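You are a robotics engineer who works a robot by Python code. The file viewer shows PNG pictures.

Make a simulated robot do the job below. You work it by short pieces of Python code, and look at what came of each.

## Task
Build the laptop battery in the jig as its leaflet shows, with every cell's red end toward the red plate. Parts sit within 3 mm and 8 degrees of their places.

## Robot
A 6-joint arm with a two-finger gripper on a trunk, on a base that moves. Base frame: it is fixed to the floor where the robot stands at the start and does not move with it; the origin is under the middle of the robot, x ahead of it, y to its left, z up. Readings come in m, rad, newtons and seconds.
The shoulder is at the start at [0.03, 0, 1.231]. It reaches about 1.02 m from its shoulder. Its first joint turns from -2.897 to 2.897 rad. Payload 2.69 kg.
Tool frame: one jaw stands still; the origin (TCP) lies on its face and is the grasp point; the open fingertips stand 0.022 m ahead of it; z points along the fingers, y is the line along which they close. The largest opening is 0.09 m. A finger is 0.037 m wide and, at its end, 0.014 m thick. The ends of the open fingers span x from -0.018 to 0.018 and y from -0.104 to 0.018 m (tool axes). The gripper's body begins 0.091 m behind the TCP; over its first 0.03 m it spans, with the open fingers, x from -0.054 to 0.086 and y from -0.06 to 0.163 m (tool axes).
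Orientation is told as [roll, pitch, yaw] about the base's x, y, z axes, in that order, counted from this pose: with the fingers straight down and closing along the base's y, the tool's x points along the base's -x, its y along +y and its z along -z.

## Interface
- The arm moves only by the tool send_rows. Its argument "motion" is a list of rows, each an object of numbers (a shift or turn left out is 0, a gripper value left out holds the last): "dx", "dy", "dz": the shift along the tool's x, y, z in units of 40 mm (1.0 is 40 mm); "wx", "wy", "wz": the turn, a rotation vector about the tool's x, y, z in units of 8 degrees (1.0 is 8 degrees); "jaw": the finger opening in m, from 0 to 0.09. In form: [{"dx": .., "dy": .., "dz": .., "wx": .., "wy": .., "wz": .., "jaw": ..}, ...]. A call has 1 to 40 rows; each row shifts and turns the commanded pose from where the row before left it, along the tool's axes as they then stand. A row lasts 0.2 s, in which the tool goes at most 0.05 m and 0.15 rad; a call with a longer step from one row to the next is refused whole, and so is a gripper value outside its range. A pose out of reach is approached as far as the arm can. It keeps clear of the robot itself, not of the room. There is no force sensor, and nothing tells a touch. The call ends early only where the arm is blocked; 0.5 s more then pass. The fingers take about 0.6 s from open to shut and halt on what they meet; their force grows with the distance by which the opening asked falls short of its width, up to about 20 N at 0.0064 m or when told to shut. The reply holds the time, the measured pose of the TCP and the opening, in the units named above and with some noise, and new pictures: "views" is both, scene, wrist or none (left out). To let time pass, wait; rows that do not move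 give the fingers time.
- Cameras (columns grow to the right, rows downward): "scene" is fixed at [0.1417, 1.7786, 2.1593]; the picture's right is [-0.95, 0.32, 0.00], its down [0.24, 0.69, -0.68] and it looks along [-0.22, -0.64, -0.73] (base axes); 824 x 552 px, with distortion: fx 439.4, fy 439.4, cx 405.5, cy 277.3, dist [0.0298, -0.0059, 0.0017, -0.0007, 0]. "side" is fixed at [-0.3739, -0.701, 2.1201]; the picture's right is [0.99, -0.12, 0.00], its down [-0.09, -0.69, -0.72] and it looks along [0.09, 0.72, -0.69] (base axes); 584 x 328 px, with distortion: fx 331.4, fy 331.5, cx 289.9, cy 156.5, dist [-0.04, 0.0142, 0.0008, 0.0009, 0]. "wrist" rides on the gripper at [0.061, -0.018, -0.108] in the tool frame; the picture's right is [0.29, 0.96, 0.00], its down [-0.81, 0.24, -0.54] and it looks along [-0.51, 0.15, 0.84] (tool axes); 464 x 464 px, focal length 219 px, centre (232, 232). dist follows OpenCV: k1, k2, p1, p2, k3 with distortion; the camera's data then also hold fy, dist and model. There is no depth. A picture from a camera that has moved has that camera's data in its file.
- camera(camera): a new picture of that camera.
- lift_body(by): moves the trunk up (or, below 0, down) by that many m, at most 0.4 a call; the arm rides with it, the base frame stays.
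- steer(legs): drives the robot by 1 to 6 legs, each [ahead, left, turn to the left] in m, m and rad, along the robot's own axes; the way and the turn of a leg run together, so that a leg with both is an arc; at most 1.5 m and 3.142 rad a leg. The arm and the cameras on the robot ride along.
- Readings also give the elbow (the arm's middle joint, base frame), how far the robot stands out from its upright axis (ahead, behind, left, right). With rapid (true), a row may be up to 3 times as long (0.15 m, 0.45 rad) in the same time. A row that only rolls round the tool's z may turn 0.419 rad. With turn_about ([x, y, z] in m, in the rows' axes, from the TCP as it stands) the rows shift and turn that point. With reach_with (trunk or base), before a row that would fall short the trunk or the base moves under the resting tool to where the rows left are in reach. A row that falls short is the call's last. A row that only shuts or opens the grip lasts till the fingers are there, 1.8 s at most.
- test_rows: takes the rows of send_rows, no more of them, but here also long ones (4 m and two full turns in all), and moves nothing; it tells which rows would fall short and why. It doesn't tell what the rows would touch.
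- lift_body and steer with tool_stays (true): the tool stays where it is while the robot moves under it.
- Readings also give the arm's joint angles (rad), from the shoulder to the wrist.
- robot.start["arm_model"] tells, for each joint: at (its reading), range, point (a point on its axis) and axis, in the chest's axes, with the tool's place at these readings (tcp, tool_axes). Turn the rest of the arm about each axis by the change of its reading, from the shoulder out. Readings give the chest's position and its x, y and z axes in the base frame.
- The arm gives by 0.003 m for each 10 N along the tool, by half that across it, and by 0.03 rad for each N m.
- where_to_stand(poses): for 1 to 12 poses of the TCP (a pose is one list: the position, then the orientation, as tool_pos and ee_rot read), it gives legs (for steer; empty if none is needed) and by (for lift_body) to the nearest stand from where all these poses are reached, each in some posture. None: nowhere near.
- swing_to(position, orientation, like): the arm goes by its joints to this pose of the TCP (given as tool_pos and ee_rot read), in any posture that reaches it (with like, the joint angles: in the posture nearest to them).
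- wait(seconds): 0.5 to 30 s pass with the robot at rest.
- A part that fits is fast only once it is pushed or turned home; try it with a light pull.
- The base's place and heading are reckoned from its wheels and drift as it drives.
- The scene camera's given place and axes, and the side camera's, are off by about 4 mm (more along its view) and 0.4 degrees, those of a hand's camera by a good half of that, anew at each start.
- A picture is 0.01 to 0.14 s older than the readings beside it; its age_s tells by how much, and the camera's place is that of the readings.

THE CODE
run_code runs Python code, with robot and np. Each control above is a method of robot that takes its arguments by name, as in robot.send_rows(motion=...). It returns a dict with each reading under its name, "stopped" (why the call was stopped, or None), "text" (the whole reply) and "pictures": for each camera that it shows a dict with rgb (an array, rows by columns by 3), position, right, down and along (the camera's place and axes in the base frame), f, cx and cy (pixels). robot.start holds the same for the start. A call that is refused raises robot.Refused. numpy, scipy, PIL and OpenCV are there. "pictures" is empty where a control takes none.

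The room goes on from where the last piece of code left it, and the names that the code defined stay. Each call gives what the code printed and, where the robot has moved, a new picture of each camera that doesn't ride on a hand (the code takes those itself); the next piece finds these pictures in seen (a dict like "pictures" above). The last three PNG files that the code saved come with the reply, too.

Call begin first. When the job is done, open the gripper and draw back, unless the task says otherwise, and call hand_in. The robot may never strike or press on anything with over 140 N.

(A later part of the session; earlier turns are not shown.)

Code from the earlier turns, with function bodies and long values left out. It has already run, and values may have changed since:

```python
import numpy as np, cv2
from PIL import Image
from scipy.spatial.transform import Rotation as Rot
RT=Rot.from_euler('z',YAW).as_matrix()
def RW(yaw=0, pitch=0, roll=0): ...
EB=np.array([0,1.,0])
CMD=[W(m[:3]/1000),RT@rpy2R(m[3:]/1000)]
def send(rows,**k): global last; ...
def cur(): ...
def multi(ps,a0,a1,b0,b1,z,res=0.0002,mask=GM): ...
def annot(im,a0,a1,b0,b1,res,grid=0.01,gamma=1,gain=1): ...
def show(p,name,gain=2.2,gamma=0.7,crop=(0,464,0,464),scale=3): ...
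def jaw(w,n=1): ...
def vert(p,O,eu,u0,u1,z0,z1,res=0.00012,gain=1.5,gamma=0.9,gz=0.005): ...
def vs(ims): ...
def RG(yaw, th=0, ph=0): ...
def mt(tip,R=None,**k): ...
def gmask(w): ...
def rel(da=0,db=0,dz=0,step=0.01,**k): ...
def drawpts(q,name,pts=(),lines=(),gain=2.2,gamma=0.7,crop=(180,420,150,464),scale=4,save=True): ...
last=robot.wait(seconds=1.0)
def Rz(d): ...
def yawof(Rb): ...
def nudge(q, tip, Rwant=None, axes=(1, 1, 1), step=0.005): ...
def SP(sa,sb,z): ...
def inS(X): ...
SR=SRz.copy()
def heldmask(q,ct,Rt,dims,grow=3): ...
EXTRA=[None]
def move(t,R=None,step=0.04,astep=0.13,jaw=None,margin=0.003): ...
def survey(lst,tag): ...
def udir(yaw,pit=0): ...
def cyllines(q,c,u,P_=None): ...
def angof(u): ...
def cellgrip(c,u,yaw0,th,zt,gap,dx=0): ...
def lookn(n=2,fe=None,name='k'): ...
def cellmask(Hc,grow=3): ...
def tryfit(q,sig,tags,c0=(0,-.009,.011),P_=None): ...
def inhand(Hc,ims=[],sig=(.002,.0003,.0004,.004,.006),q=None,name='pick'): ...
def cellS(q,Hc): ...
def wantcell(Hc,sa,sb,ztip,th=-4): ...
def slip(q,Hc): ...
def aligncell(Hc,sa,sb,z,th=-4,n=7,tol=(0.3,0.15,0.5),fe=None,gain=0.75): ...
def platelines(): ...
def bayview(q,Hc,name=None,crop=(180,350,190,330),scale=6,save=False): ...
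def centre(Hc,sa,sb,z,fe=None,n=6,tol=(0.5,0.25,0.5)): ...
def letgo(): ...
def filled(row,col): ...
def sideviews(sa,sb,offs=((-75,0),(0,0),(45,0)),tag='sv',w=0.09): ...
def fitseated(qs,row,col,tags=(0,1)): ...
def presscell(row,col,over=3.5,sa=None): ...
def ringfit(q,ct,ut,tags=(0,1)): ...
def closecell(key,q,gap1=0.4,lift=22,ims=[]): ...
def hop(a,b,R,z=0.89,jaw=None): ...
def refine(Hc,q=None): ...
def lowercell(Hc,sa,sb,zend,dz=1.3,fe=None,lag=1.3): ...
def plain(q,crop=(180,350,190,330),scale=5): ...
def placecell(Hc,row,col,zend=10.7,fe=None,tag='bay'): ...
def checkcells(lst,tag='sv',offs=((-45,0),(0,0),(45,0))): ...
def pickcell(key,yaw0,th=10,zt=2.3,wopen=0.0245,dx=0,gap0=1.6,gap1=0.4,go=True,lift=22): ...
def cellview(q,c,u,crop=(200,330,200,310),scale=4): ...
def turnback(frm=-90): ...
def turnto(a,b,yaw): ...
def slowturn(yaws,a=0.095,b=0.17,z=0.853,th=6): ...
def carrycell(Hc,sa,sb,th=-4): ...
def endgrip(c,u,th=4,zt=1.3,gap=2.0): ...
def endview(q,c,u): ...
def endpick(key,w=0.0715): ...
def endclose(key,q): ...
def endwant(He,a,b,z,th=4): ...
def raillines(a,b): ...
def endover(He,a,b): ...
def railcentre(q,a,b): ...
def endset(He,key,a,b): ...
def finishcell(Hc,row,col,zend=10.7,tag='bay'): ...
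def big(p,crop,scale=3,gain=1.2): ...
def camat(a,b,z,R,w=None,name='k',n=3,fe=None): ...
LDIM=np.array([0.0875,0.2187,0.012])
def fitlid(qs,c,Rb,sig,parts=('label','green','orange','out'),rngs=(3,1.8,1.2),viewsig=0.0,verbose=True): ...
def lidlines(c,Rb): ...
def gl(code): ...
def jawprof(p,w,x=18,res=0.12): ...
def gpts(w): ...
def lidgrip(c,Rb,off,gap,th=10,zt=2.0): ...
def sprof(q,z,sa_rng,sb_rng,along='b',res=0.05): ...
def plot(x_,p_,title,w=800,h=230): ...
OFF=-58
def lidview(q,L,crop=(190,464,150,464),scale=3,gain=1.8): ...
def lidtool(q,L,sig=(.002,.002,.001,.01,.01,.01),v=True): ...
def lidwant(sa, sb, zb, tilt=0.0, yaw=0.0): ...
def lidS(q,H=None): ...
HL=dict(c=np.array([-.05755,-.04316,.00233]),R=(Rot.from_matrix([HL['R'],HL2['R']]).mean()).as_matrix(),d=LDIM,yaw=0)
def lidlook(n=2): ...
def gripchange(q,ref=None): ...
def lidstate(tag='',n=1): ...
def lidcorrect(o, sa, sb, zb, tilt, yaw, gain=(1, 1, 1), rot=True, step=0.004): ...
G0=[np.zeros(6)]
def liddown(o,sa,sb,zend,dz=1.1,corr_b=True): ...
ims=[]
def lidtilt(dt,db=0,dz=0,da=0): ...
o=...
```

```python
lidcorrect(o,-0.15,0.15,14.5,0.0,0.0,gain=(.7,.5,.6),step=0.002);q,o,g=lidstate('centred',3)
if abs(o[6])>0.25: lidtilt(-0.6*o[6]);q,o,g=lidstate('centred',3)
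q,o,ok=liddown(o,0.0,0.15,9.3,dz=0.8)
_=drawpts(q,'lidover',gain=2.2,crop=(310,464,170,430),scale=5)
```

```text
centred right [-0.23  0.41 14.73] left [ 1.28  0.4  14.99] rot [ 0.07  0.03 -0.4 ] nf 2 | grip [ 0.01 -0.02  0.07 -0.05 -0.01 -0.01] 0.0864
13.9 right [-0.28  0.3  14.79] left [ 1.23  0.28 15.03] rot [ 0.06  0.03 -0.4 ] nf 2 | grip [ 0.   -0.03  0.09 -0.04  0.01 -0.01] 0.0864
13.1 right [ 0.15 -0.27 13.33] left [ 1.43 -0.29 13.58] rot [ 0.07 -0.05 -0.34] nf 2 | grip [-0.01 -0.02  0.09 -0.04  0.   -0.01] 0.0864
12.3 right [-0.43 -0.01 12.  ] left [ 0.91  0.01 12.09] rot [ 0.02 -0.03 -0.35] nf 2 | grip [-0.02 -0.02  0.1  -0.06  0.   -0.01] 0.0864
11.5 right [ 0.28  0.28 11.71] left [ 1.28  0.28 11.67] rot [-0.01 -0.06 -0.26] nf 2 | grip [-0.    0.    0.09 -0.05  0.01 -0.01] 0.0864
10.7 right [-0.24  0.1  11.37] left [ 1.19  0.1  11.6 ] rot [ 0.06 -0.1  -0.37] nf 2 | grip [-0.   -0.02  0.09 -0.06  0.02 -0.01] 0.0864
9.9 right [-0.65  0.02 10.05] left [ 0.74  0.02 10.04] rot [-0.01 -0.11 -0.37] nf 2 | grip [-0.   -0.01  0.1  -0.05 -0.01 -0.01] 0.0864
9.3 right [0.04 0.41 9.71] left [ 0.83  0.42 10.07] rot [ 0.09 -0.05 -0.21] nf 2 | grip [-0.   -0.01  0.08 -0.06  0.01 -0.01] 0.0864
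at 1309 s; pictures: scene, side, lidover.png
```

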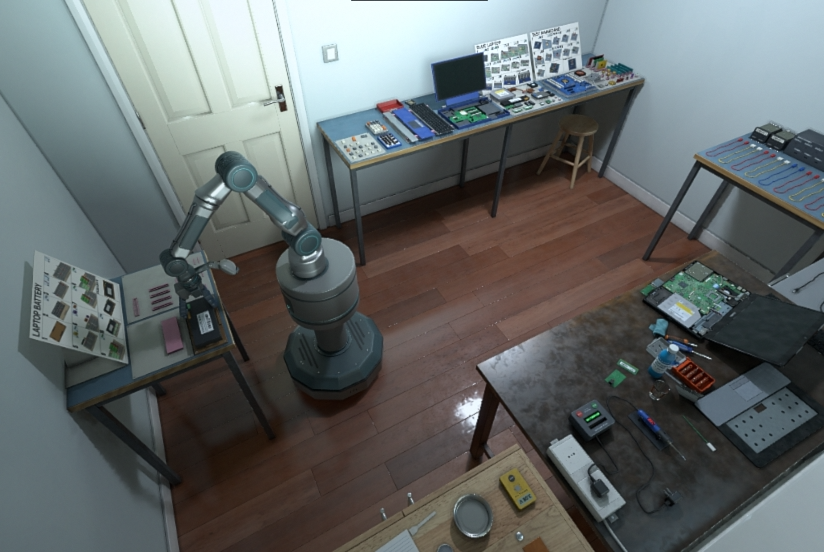

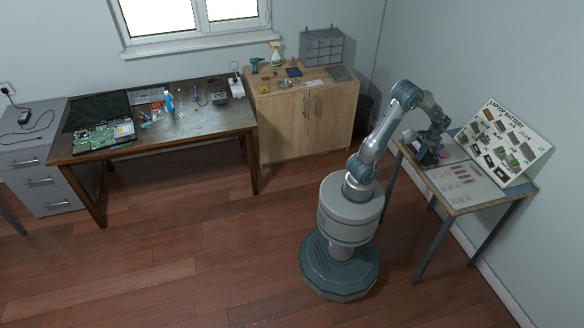

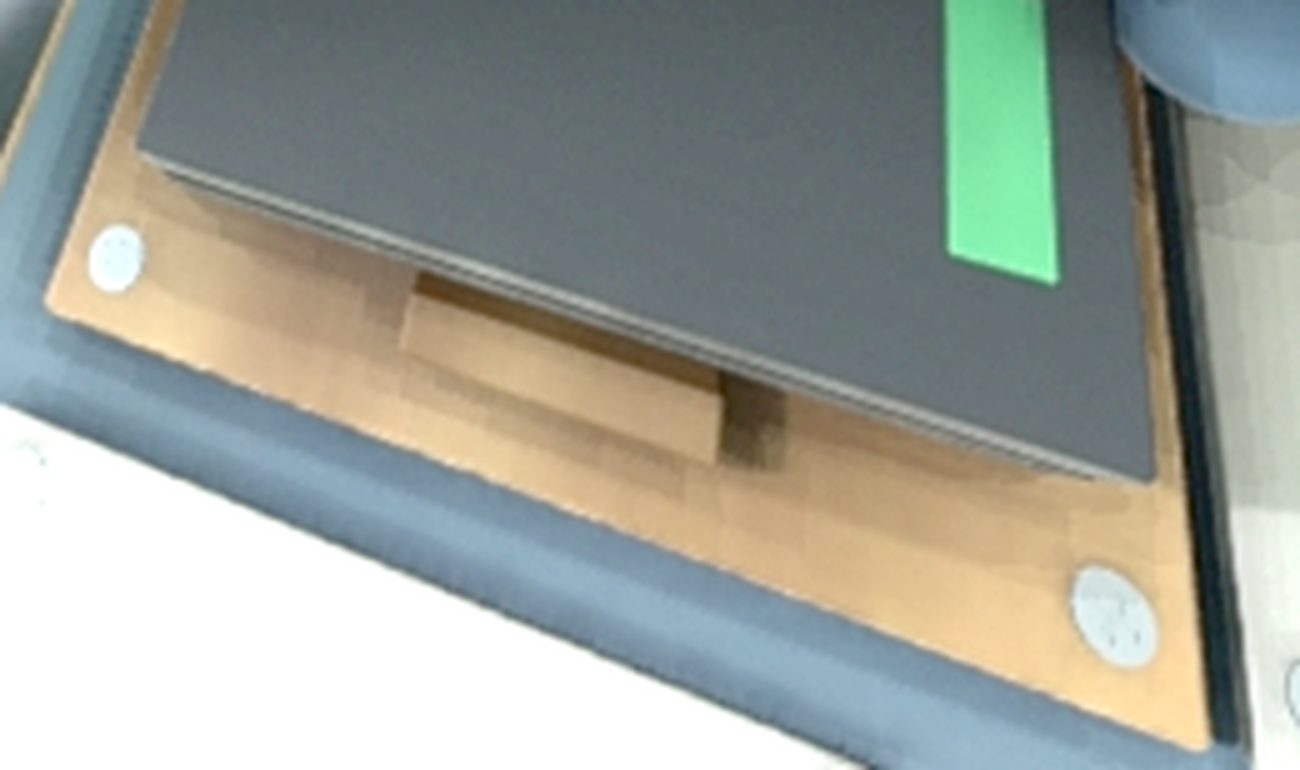

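```python
rel(dz=1.0);q,o,g=lidstate('up',3)
for i in range(4):
    if abs(o[8])<0.1 and abs(o[0])<0.35: break
    piv_t=HL['c']+HL['R']@[0,-0.10935,-0.012];tR=RT.T@CMD[1];piv=cur()+tR@piv_t;tR2=Rz(-0.5*o[8] if abs(o[8])>=0.1 else 0)@tR
    move(piv+np.array([-0.5*o[0],0.4*(0.15-o[1]),0])/1000-tR2@piv_t,RT@tR2,step=0.002,astep=0.01);q,o,g=lidstate('square',3)
q,o,ok=liddown(o,0.0,0.15,7.6,dz=0.7)
```

```text
up right [-0.24  0.33 10.22] left [ 1.    0.32 10.3 ] rot [ 0.02 -0.14 -0.32] nf 2 | grip [ 0.01 -0.    0.06 -0.06  0.   -0.01] 0.0864
square right [ 0.39  0.06 10.07] left [-0.16  0.05  9.92] rot [-0.04  0.07  0.14] nf 2 | grip [-0.02 -0.03  0.11 -0.05 -0.   -0.01] 0.0864
square right [ 0.3   0.79 10.82] left [-0.25  0.79 10.82] rot [-0.   -0.05  0.14] nf 2 | grip [-0.01 -0.02  0.13 -0.06  0.01 -0.01] 0.0864
square right [ 0.3   0.79 10.8 ] left [-0.28  0.79 10.82] rot [ 0.   -0.05  0.15] nf 2 | grip [-0.   -0.01  0.13 -0.06 -0.01 -0.01] 0.0864
square right [ 0.72  0.26 10.5 ] left [0.29 0.25 9.91] rot [-0.16  0.01  0.11] nf 2 | grip [ 0.   -0.01  0.09 -0.07 -0.01 -0.01] 0.0864
9.8 right [ 0.19  0.16 10.17] left [-0.26  0.16  9.56] rot [-0.16  0.    0.12] nf 2 | grip [ 0.   -0.02  0.1  -0.07 -0.01 -0.01] 0.0864
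9.1 right [0.03 0.05 9.37] left [-0.18  0.06  9.68] rot [ 0.08 -0.21  0.05] nf 2 | grip [ 0.01 -0.02  0.09 -0.06 -0.   -0.01] 0.0864
8.4 right [-0.01  0.04  9.35] left [-0.22  0.04  9.77] rot [ 0.11 -0.24  0.06] nf 2 | grip [ 0.01 -0.03  0.08 -0.06  0.   -0.01] 0.0864
7.7 right [-0.02  0.05  9.31] left [-0.23  0.04  9.77] rot [ 0.12 -0.27  0.05] nf 2 | grip [-0.01 -0.02  0.11 -0.06  0.01 -0.01] 0.0864
touch
at 1316 s; pictures: scene, side
```

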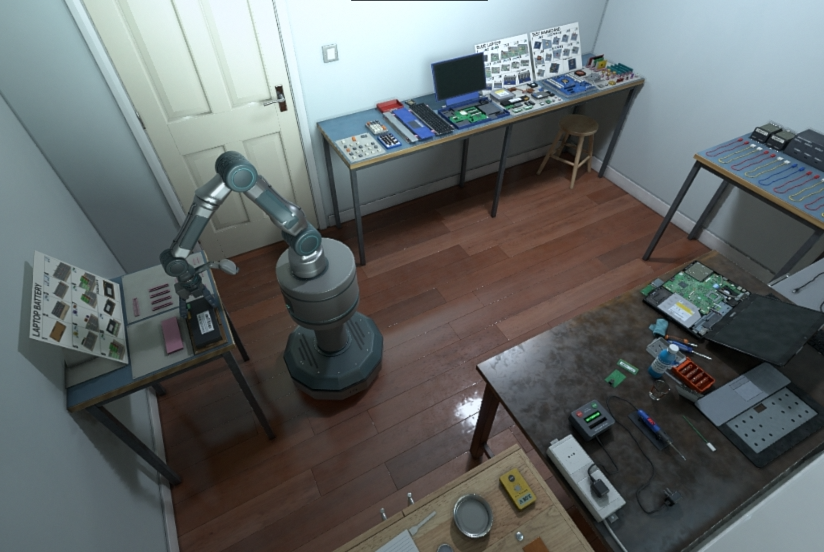

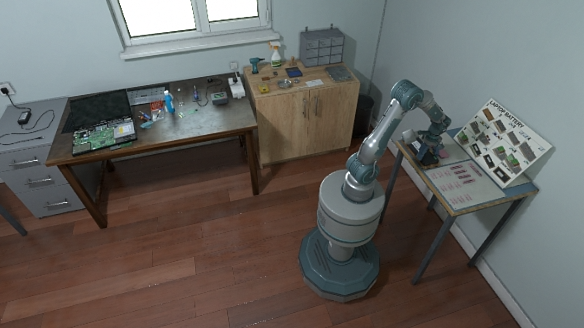

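```python
rel(dz=0.9);jaw(0.09,3);rel(-0.8,0,0);rel(dz=5,step=0.002);rel(dz=30,step=0.008);EXTRA[0]=None
LID=(SP(0,0,21.5),SR.copy())
def lidsurvey(tag):
    qs=[camat(0.079,0.305,1.02,RW(90),0.09,tag+'0'),camat(0.02,0.33,1.02,RW(90),0.09,tag+'1')]
    hop(0.09,0.42,RW(0),z=0.895)
    qs+=[camat(0.0,0.33,1.03,RW(0),0.09,tag+'2'),camat(0.02,0.425,1.06,RW(0),0.09,tag+'3'),camat(0.0,0.52,1.03,RW(0),0.09,tag+'4')]
    print([q['nf'] for q in qs]);L=fitlid(qs,*LID,(.002,.002,.002,.02,.02,.01),viewsig=0.0001);print('in shell frame',inS(L[0]).round(2));return qs,L
qs,LID=lidsurvey('ls')
def seam(tag):
    out=[]
    for i,b in enumerate((0.49,0.36)):
        R=RW(0,-28);P_=np.array([0.0355,b,0.842]);d=(RT.T@R)@np.array([-np.sin(np.radians(10)),0,np.cos(np.radians(10))]);cam=P_-d*0.19
        q=camat(*cam,R,0.09,tag+str(i));out.append(q);print(q['nf'],(q['tip']*1000).round(0))
    return out
R=RW(0,-28);print((RT.T@R).round(2))
```

```text
[2, 2, 3, 2, 2]
  lid [ 79.   423.74 854.15] rot [-0.05  0.33 -0.22] n 2072 med px 0.11
in shell frame [-0.21 -0.25 22.01]
[[-0.88 -0.    0.47]
 [-0.    1.   -0.  ]
 [-0.47  0.   -0.88]]
at 1328 s; pictures: scene, side
```

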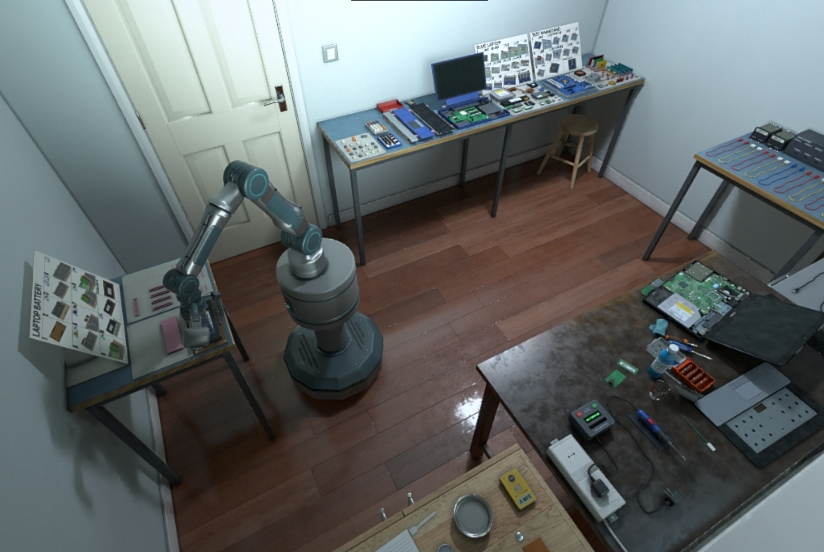

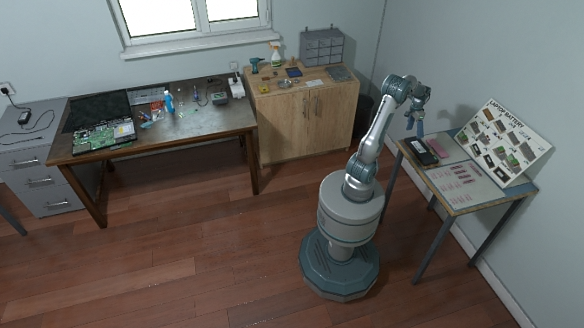

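```python
def seamviews(tag):
    qa=camat(-0.07,0.47,1.0,RW(0),0.09,tag+'0',n=4);qb=camat(-0.07,0.36,1.0,RW(0),0.09,tag+'1',n=4)
    hop(0.06,0.28,RW(45),z=0.885);qc=camat(0.079,0.19,0.985,RW(90),0.09,tag+'2',n=4)
    i1=vert(qa,SP(-43.6,0,0),-SR[:,1],-0.115,0.03,0.826,0.860,res=0.0001,gain=3.5,gamma=.8)
    i2=vert(qb,SP(-43.6,0,0),-SR[:,1],-0.03,0.115,0.826,0.860,res=0.0001,gain=3.5,gamma=.8)
    i3=vert(qc,SP(0,-109.35,0),SR[:,0],-0.0725,0.0725,0.826,0.860,res=0.0001,gain=3.5,gamma=.8)
    Image.fromarray(vs([i1,i2,i3])).save(tag+'.png');return qa,qb,qc
sv1=seamviews('seamA')
```

```text
at 1336 s; pictures: scene, side, seamA.png
```

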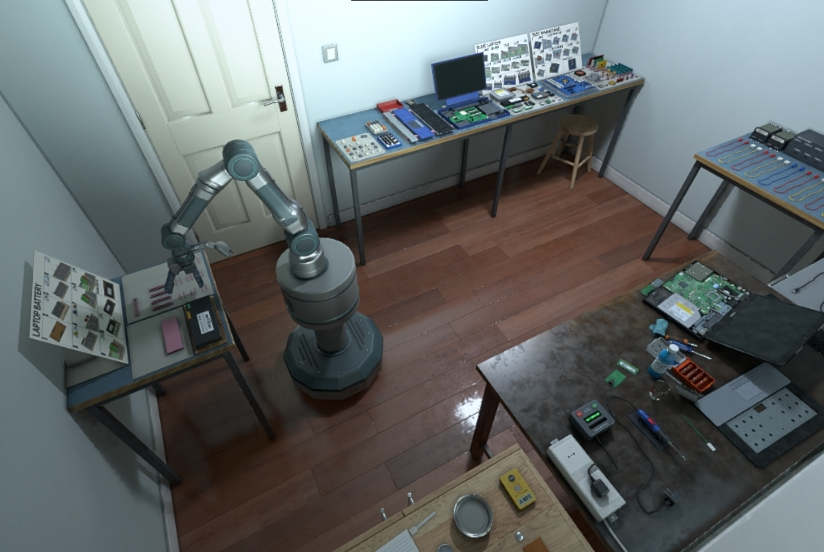

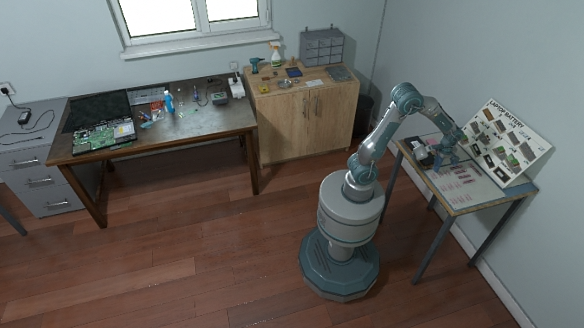

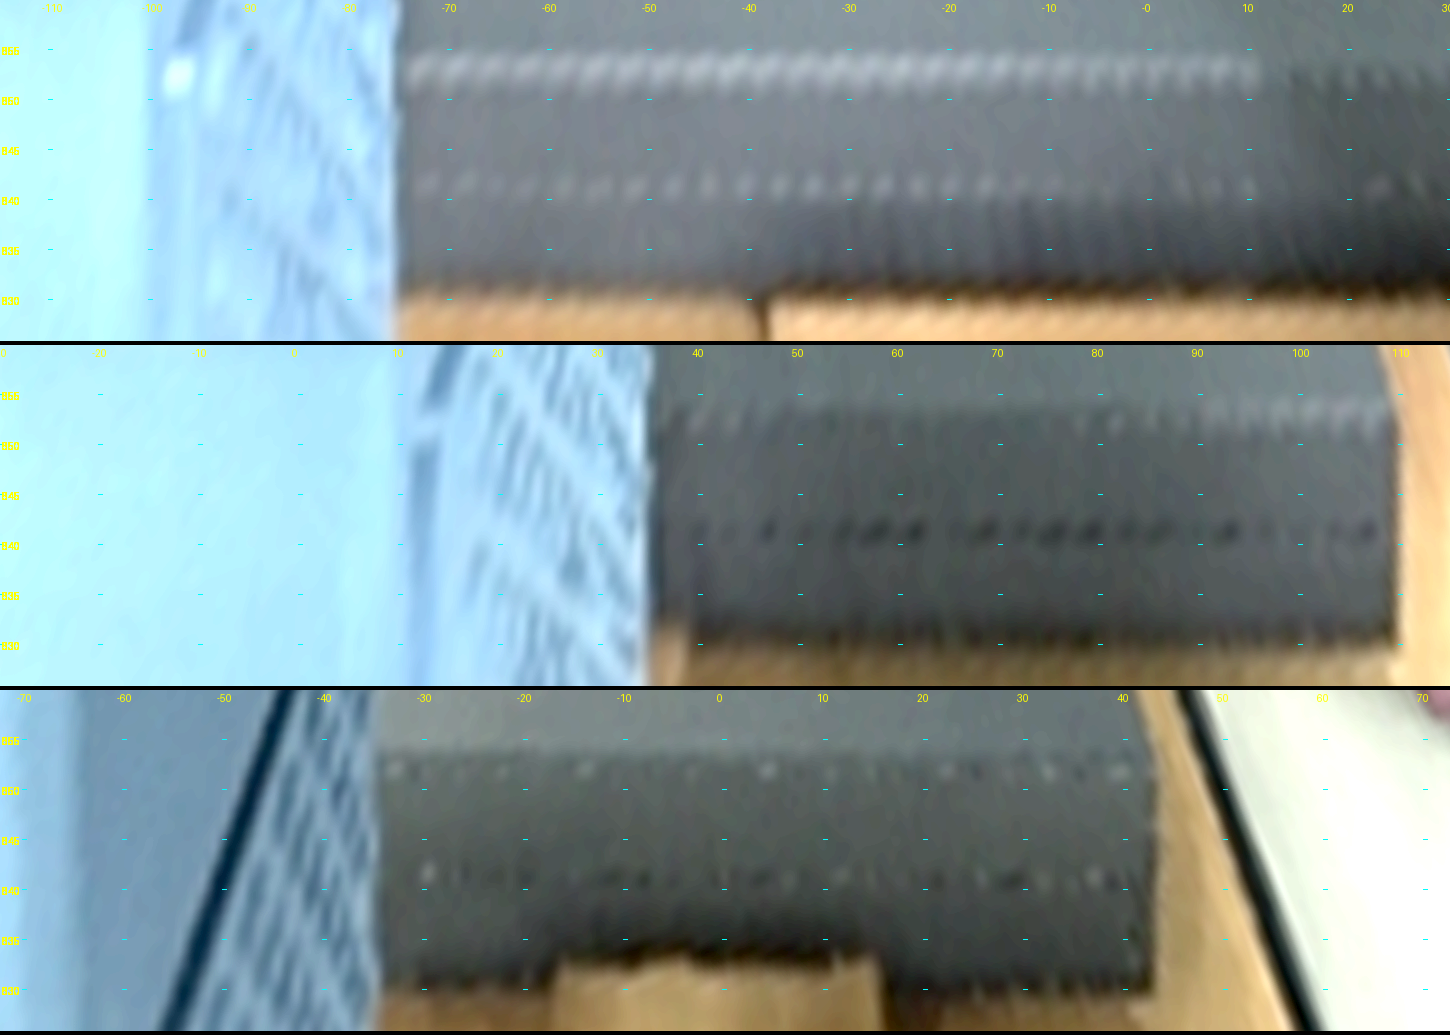

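```python
hop(0.08,0.35,RW(90),z=0.885,jaw=0.0245)
def presslid(sa,sb,over=6.5):
    R=RG(90+yawof(SR));tip=SP(sa,sb,22)-Rz(90)@EB*0.004
    mt(tip+[0,0,0.012],R,step=0.02);q=lookn(1,fe={});nudge(q,tip+[0,0,0.002]);zs=[]
    for d in(3.5,over-1.5):
        rel(dz=-d,step=0.0015);send([{}]*2);q=lookn(2,fe={});zs.append(round(inS(q['tip'])[2],2))
    print('press',sa,sb,'tip z',zs);rel(dz=over+14,step=0.005)
for sa_,sb_ in((0,0),(0,70),(0,-70)): presslid(sa_,sb_)
hop(0.08,0.35,RW(90),z=0.895,jaw=0.09)
qs,LID=lidsurvey('lt')
```

```text
press 0 0 tip z [np.float64(21.62), np.float64(21.26)]
press 0 70 tip z [np.float64(22.43), np.float64(21.97)]
press 0 -70 tip z [np.float64(22.36), np.float64(21.43)]
[2, 2, 3, 2, 2]
  lid [ 79.04 423.75 854.12] rot [-0.07  0.26 -0.15] n 1980 med px 0.11
in shell frame [-0.16 -0.25 21.98]
at 1369 s; pictures: scene, side
```

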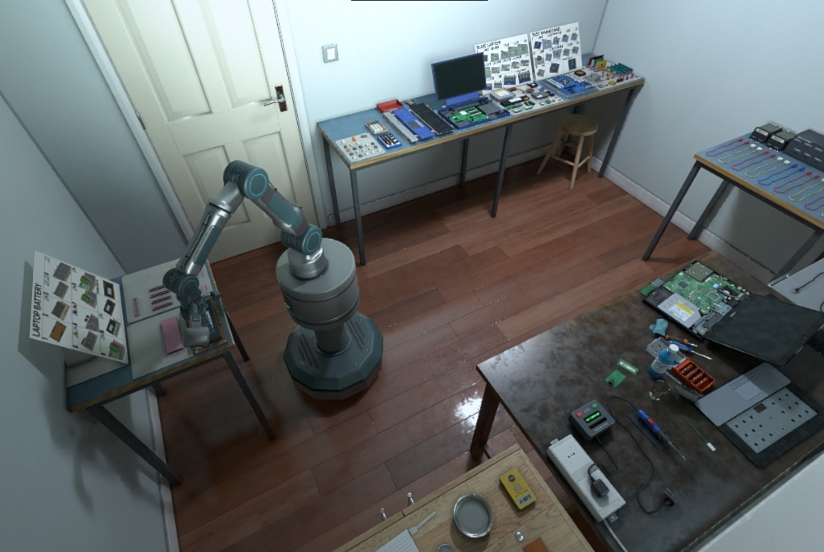

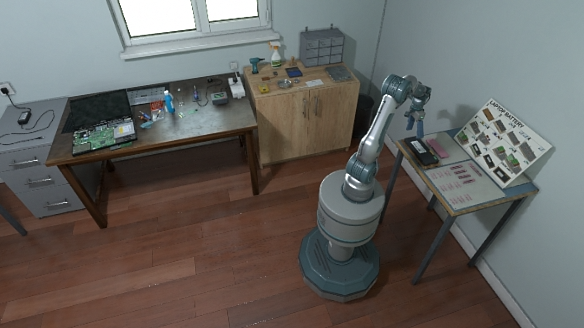

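```python
hop(0.06,0.40,RG(45,5),z=0.90);hop(0.035,0.366,RG(90,10),z=0.885)
Lq=LID
for dz,gap in((0.016,1.0),(0.007,1.0),(0.0,0.6)):
    q=lookn(2,fe={});Lq=fitlid([q],*LID,[.002,.002,.0007,0,0,.01],verbose=False);tip,R=lidgrip(Lq[0],Rz(yawof(Lq[1])),OFF,gap,zt=2.5);print('tip-want',((q['tip']-tip)*1000).round(2));nudge(q,tip+[0,0,dz],R,step=0.004)
for i in range(3):
    q=lookn(2,fe={});Lq=fitlid([q],*LID,[.002,.002,.0007,0,0,.01],verbose=False);tip,R=lidgrip(Lq[0],Rz(yawof(Lq[1])),OFF,0.0,zt=2.5);e_=(q['tip']-tip)*1000;print('tip-want',e_.round(2))
    if abs(e_[0])<0.35 and abs(e_[2])<0.8: break
    rel(-0.7*e_[0],0,-0.6*e_[2])
print('widths',jaw(0.0855,2),jaw(0.079,2))
q=lookn(3,fe={});HL,Lq=lidtool(q,Lq);EXTRA[0]=heldmask(q,HL['c'],HL['R'],LDIM,grow=2);G0[0]=gripchange(lookn(3))
q,o0,g=lidstate('gripped',3);ims=[drawpts(q,'',gain=2.2,crop=(335,435,180,410),scale=5,save=False)]
for i in range(3):
    rel(dz=0.7);q,o,g=lidstate('pull %.1f'%(0.7*(i+1)),3)
    if o[2]-o0[2]>1.5: break
npull=i+1;ims.append(drawpts(q,'',gain=2.2,crop=(335,435,180,410),scale=5,save=False));Image.fromarray(vs(ims)).save('pull.png')
```

```text
tip-want [ 2.23  0.28 44.5 ]
tip-want [-0.87  0.36 15.68]
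tip-want [-0.21 -0.34  6.32]
tip-want [-0.43 -0.18  1.22]
tip-want [-0.51 -0.34  0.72]
tip-want [-0.54 -0.32  0.  ]
widths 0.0868 0.0863
  lid [ 80.24 423.91 853.53] rot [-0.01 -0.01  0.17] n 380 med px 0.09
   in tool [-58.24 -43.18   2.62] [ 0.13  0.08 -0.  ] w 0.0863
gripped right [ 0.44 -0.07  9.18] left [-0.2  -0.06  9.16] rot [-0.01  0.01  0.16] nf 2 | grip [ 0.01  0.01 -0.01 -0.01  0.01  0.01] 0.0863
pull 0.7 right [ 0.44 -0.06  9.18] left [-0.2  -0.05  9.16] rot [-0.01  0.01  0.17] nf 2 | grip [ 0.01  0.01 -0.   -0.01 -0.01  0.  ] 0.0863
pull 1.4 right [0.43 0.04 9.29] left [-0.28  0.04  9.1 ] rot [-0.05  0.12  0.18] nf 2 | grip [ 0.02 -0.   -0.03 -0.01 -0.03 -0.  ] 0.0863
pull 2.1 right [0.52 0.29 9.55] left [-0.23  0.31  9.27] rot [-0.07  0.4   0.19] nf 2 | grip [ 0.02 -0.    0.   -0.03 -0.09 -0.01] 0.0863
at 1384 s; pictures: scene, side, pull.png
```

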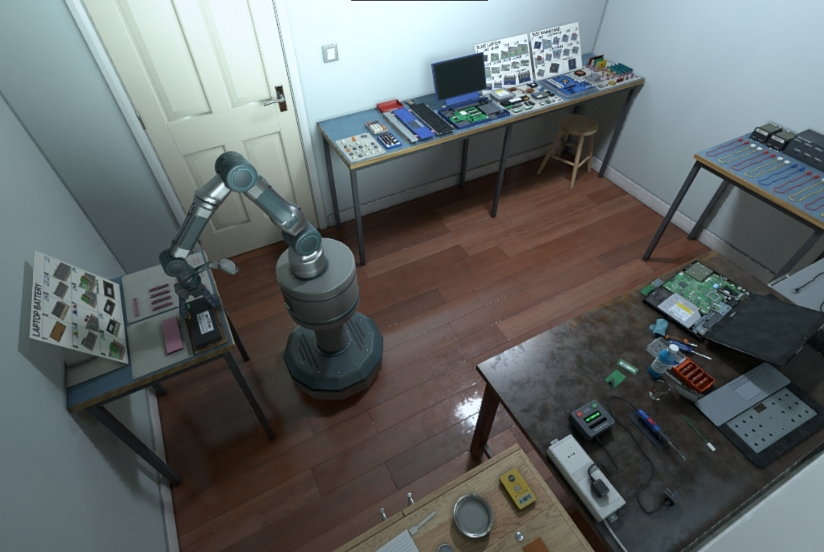

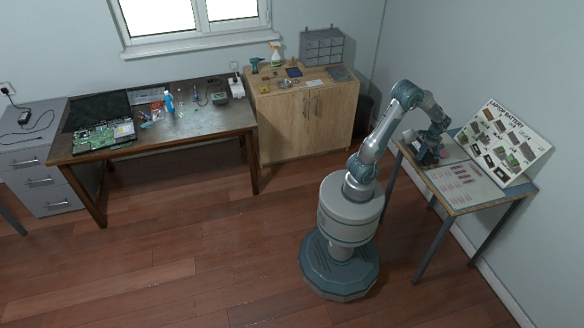

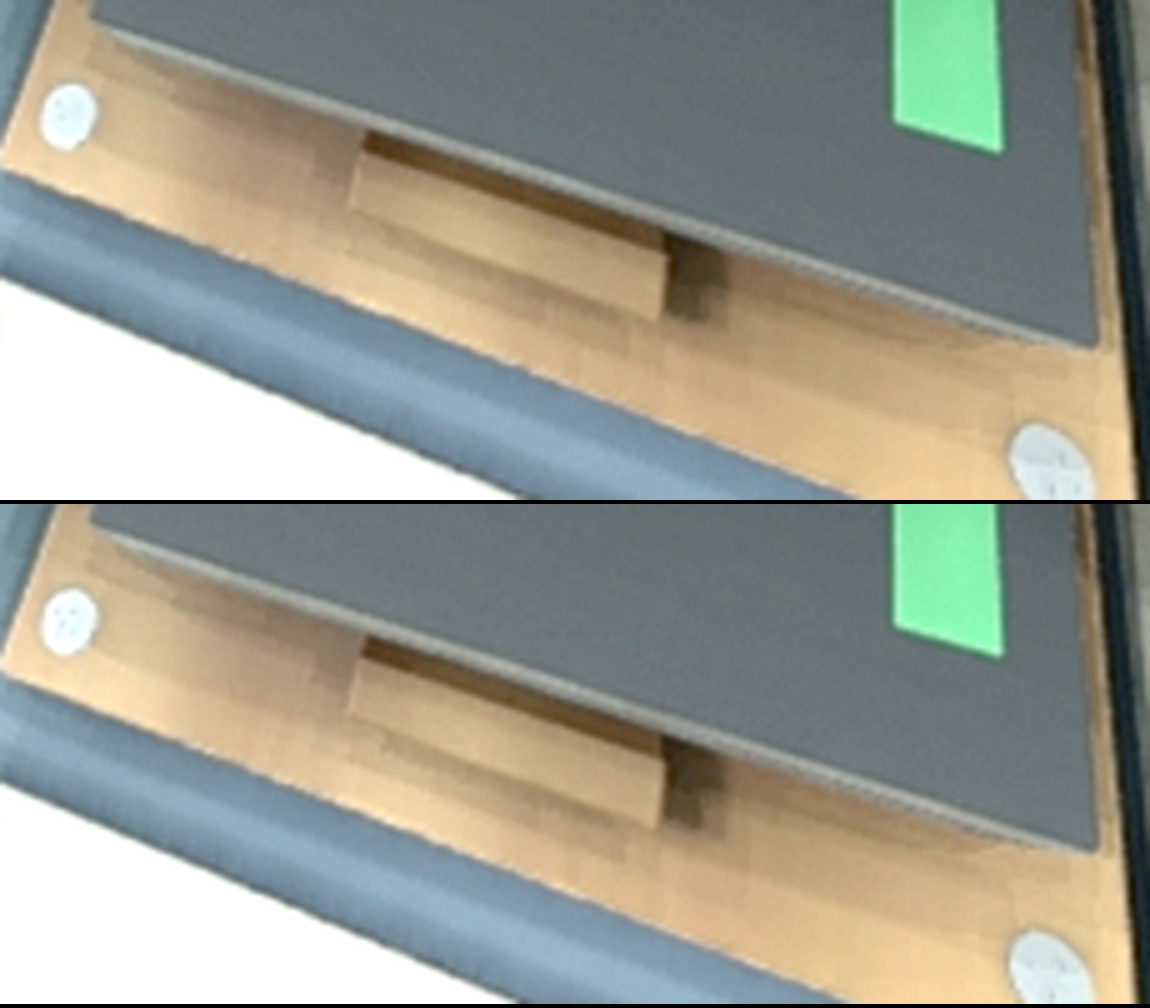

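```python
rel(dz=1.1);q,o,g=lidstate('pull 3.2',3);ims.append(drawpts(q,'',gain=2.2,crop=(335,435,180,410),scale=5,save=False));Image.fromarray(vs([ims[0],ims[-1]])).save('pull.png')
rel(dz=-3.4,step=0.001);q,o,g=lidstate('back',3)
```

```text
pull 3.2 right [ 0.06  0.17 10.39] left [-0.05  0.17 10.31] rot [-0.02  0.15  0.03] nf 2 | grip [ 0.03 -0.05  0.43 -0.35 -0.02  0.01] 0.0863
back right [0.21 0.36 8.94] left [-0.08  0.35 10.22] rot [ 0.33 -0.12  0.07] nf 2 | grip [ 0.   -0.05  0.44 -0.36 -0.03  0.  ] 0.0863
at 1388 s; pictures: scene, side, pull.png
```

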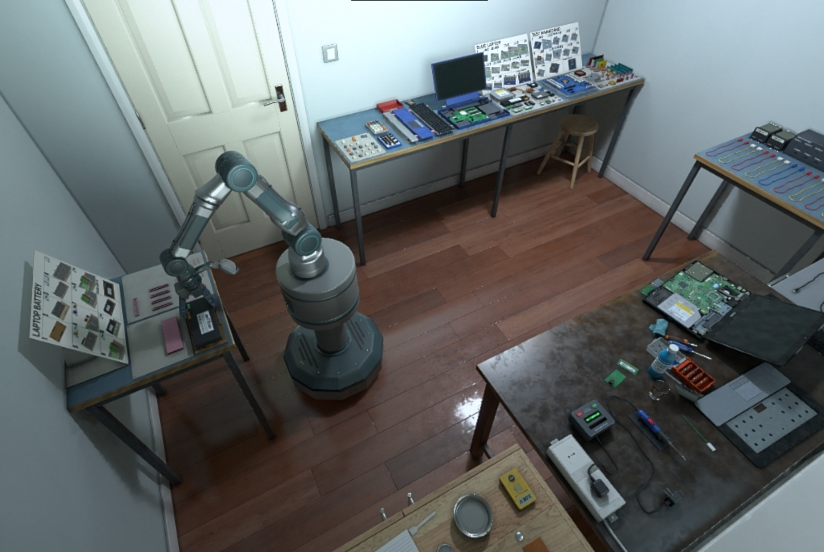

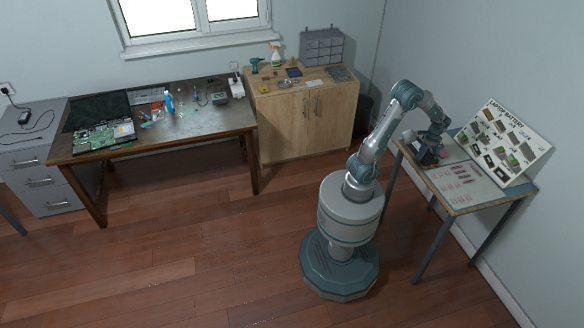

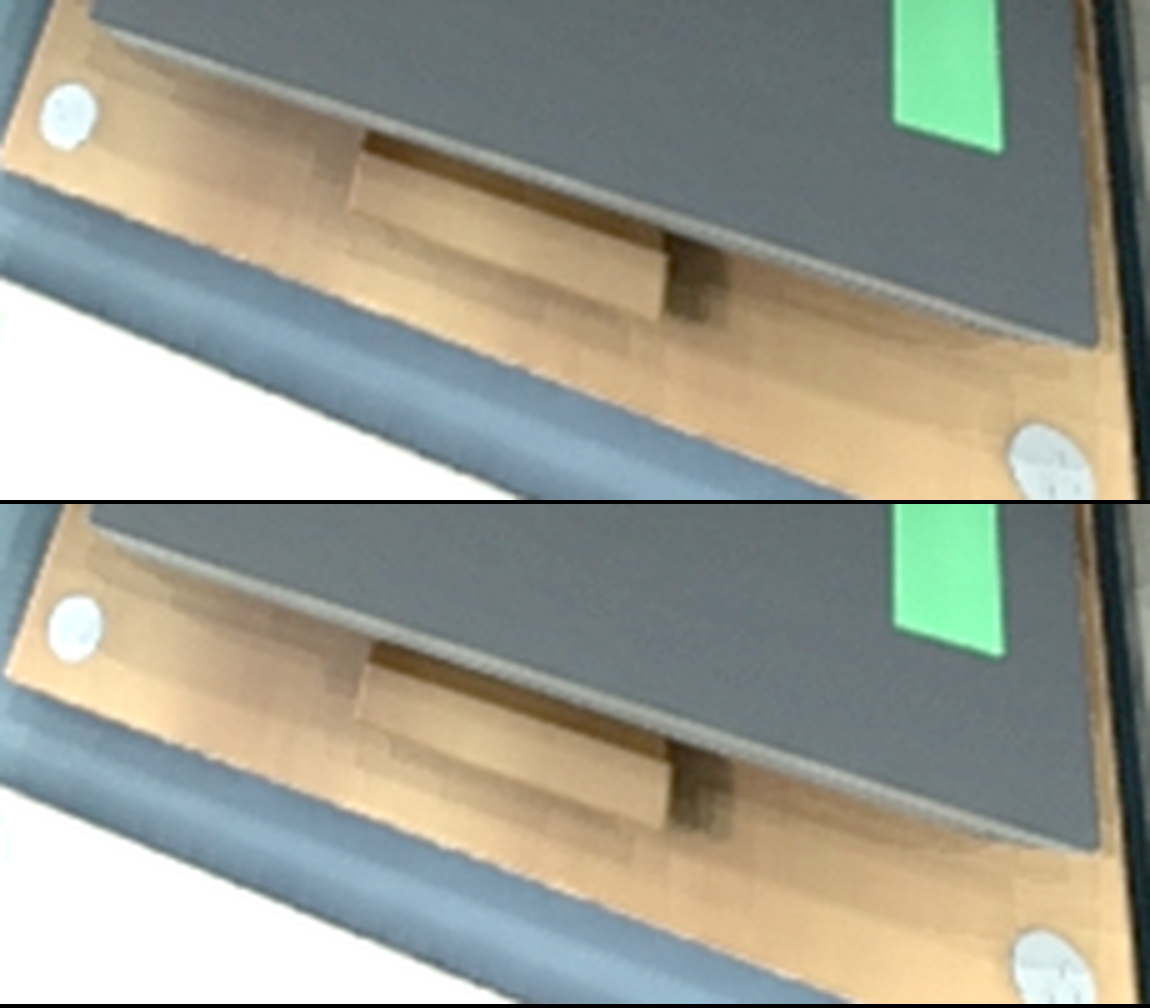

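```python
jaw(0.09,3);rel(-0.8,0,0);rel(dz=5,step=0.002);rel(dz=25,step=0.008);EXTRA[0]=None
hop(0.08,0.36,RW(90),z=0.88,jaw=0.0245)
presslid(0,-65,over=5.5);presslid(0,65,over=5.5);presslid(0,0,over=5.5)
hop(0.08,0.35,RW(90),z=0.895,jaw=0.09)
qs,LID=lidsurvey('lu')
sv2=seamviews('seamB')
ims=multi(qs,0.015,0.145,0.29,0.56,0.854,res=0.00022,mask=gmask(0.09))
annot(np.nanmedian(ims,0),0.015,0.145,0.29,0.56,0.00022,gain=1.5,gamma=.85).save('final.png')
```

```text
press 0 -65 tip z [np.float64(22.0), np.float64(21.68)]
press 0 65 tip z [np.float64(20.75), np.float64(20.41)]
press 0 0 tip z [np.float64(22.19), np.float64(21.97)]
[2, 2, 3, 2, 1]
  lid [ 79.2  424.3  854.22] rot [-0.06  0.29  0.09] n 2064 med px 0.11
in shell frame [-0.    0.31 22.08]
at 1429 s; pictures: scene, side, seamB.png, final.png
```

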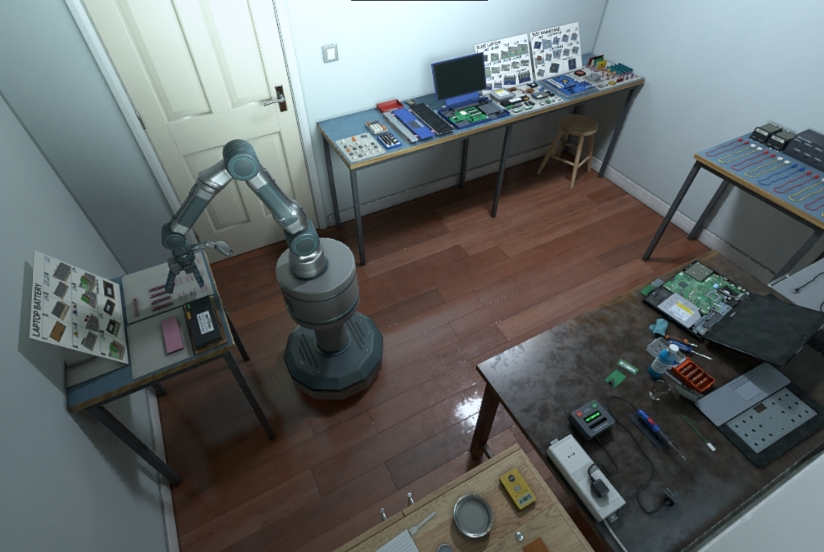

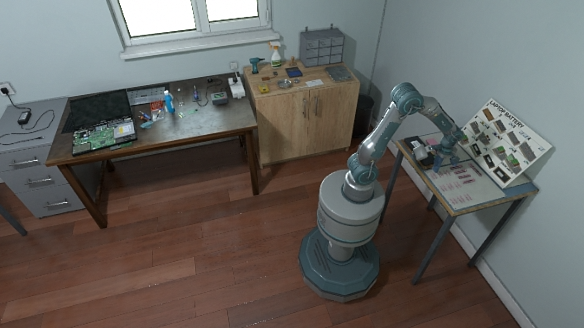

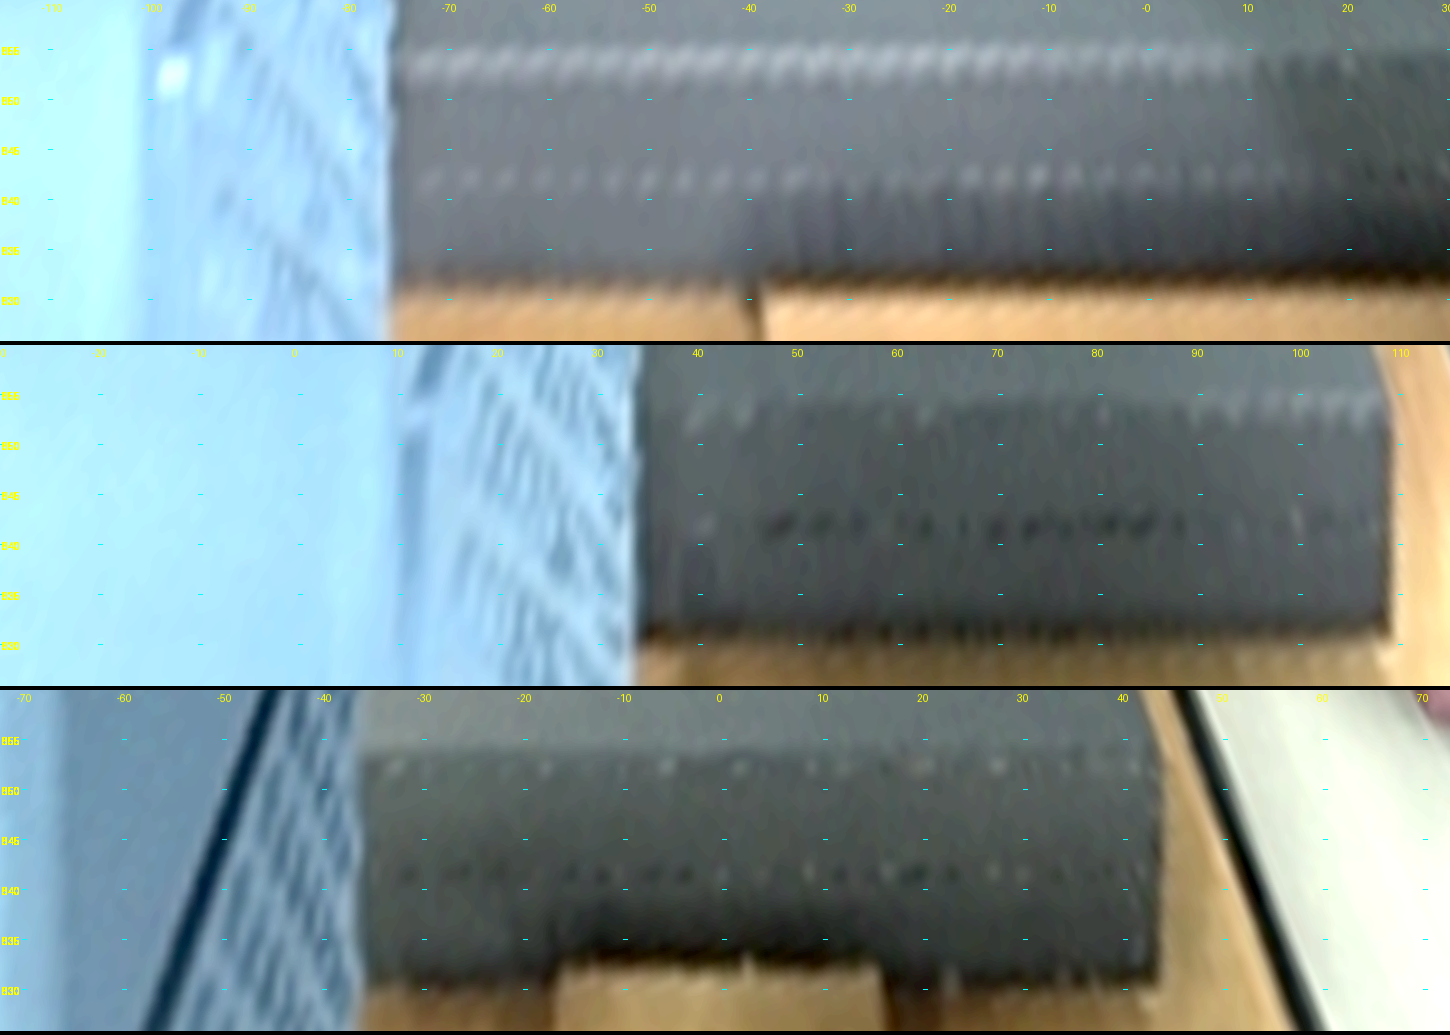

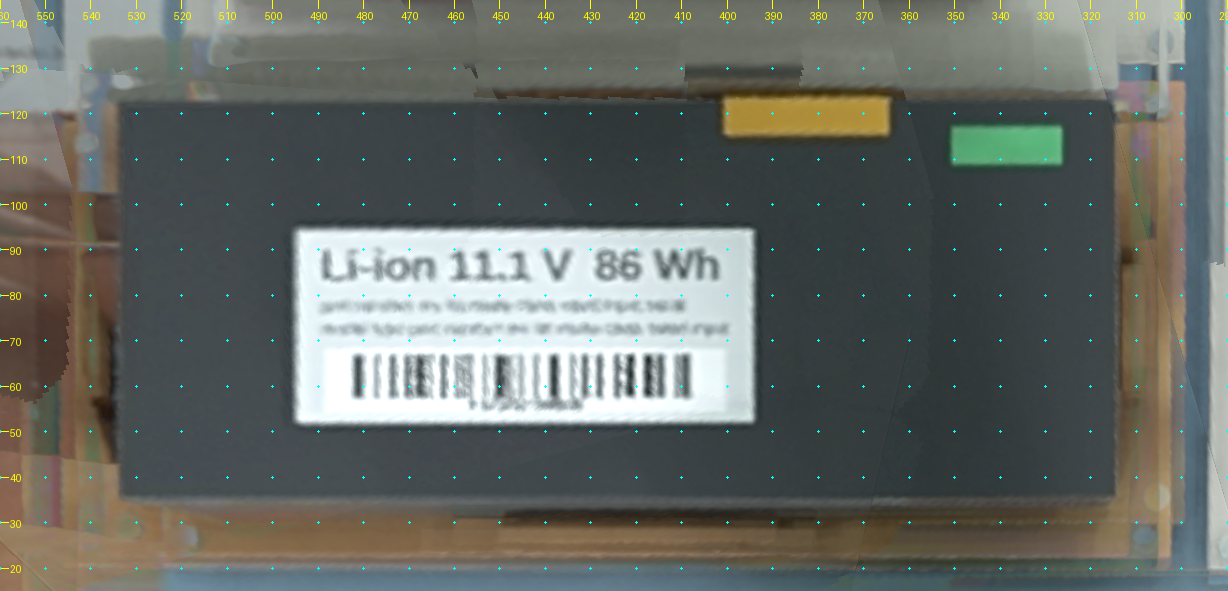

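```python
hop(0.06,0.26,RW(45),z=0.95,jaw=0.09);hop(0.03,0.30,RW(0),z=1.06)
robot.wait(seconds=2)
q=lookn(2,fe={});show(q,'last',gain=1.2,gamma=.9,scale=2);print(last['width'],q['tip'])
```

```text
0.0899 [0.0297 0.3006 1.0636]
at 1438 s; pictures: scene, side, last.png
```

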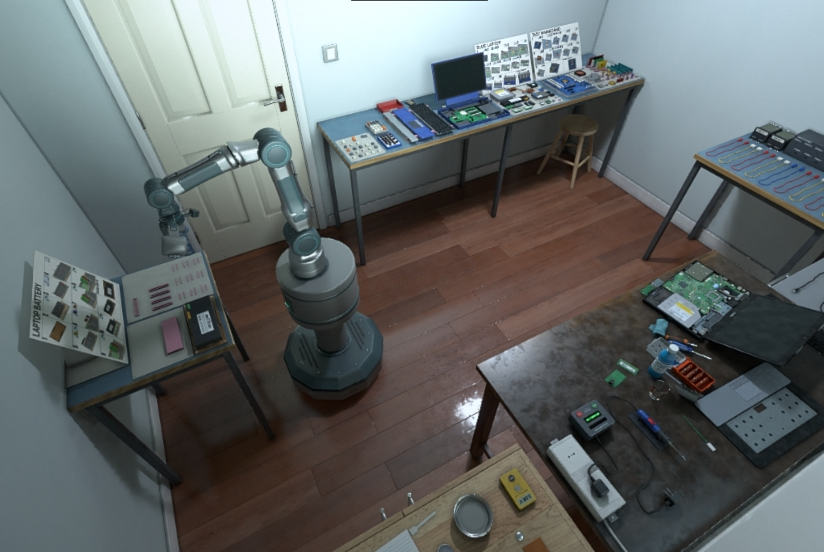

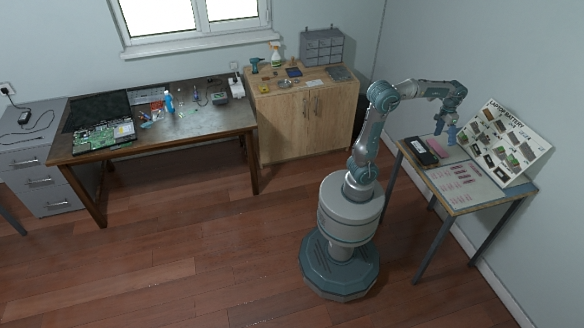

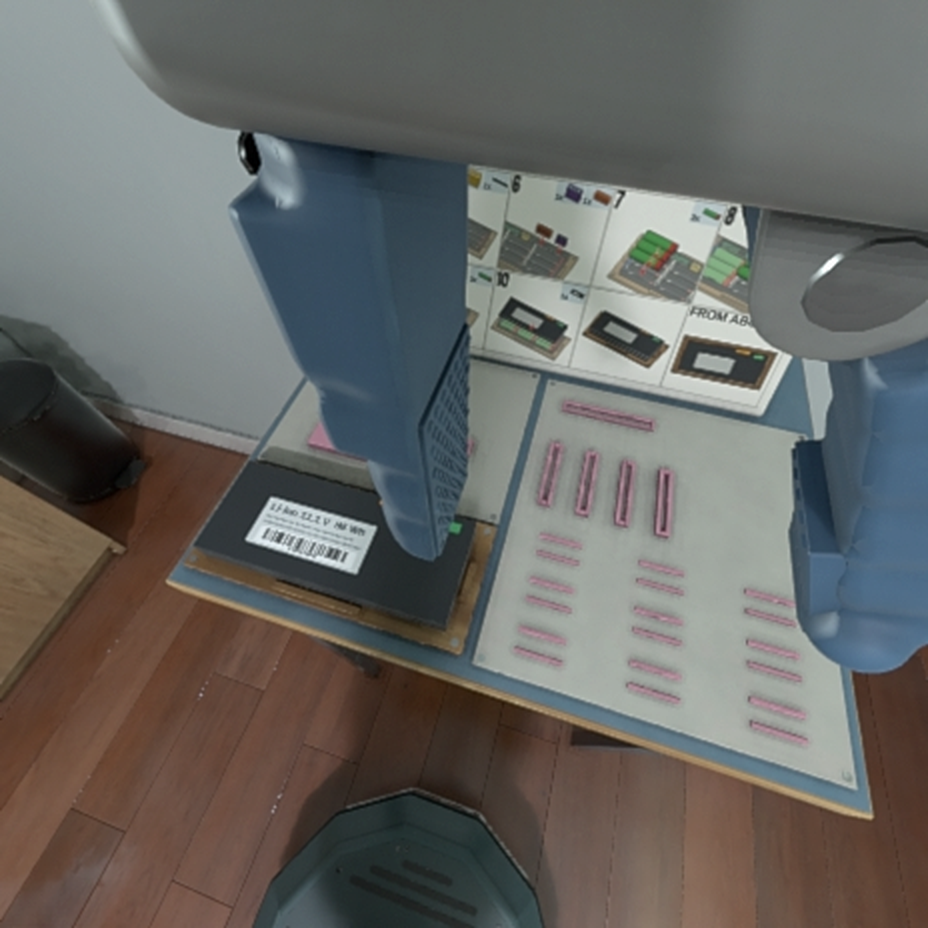

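Request:
hand_in()

```text
Handed in.
```

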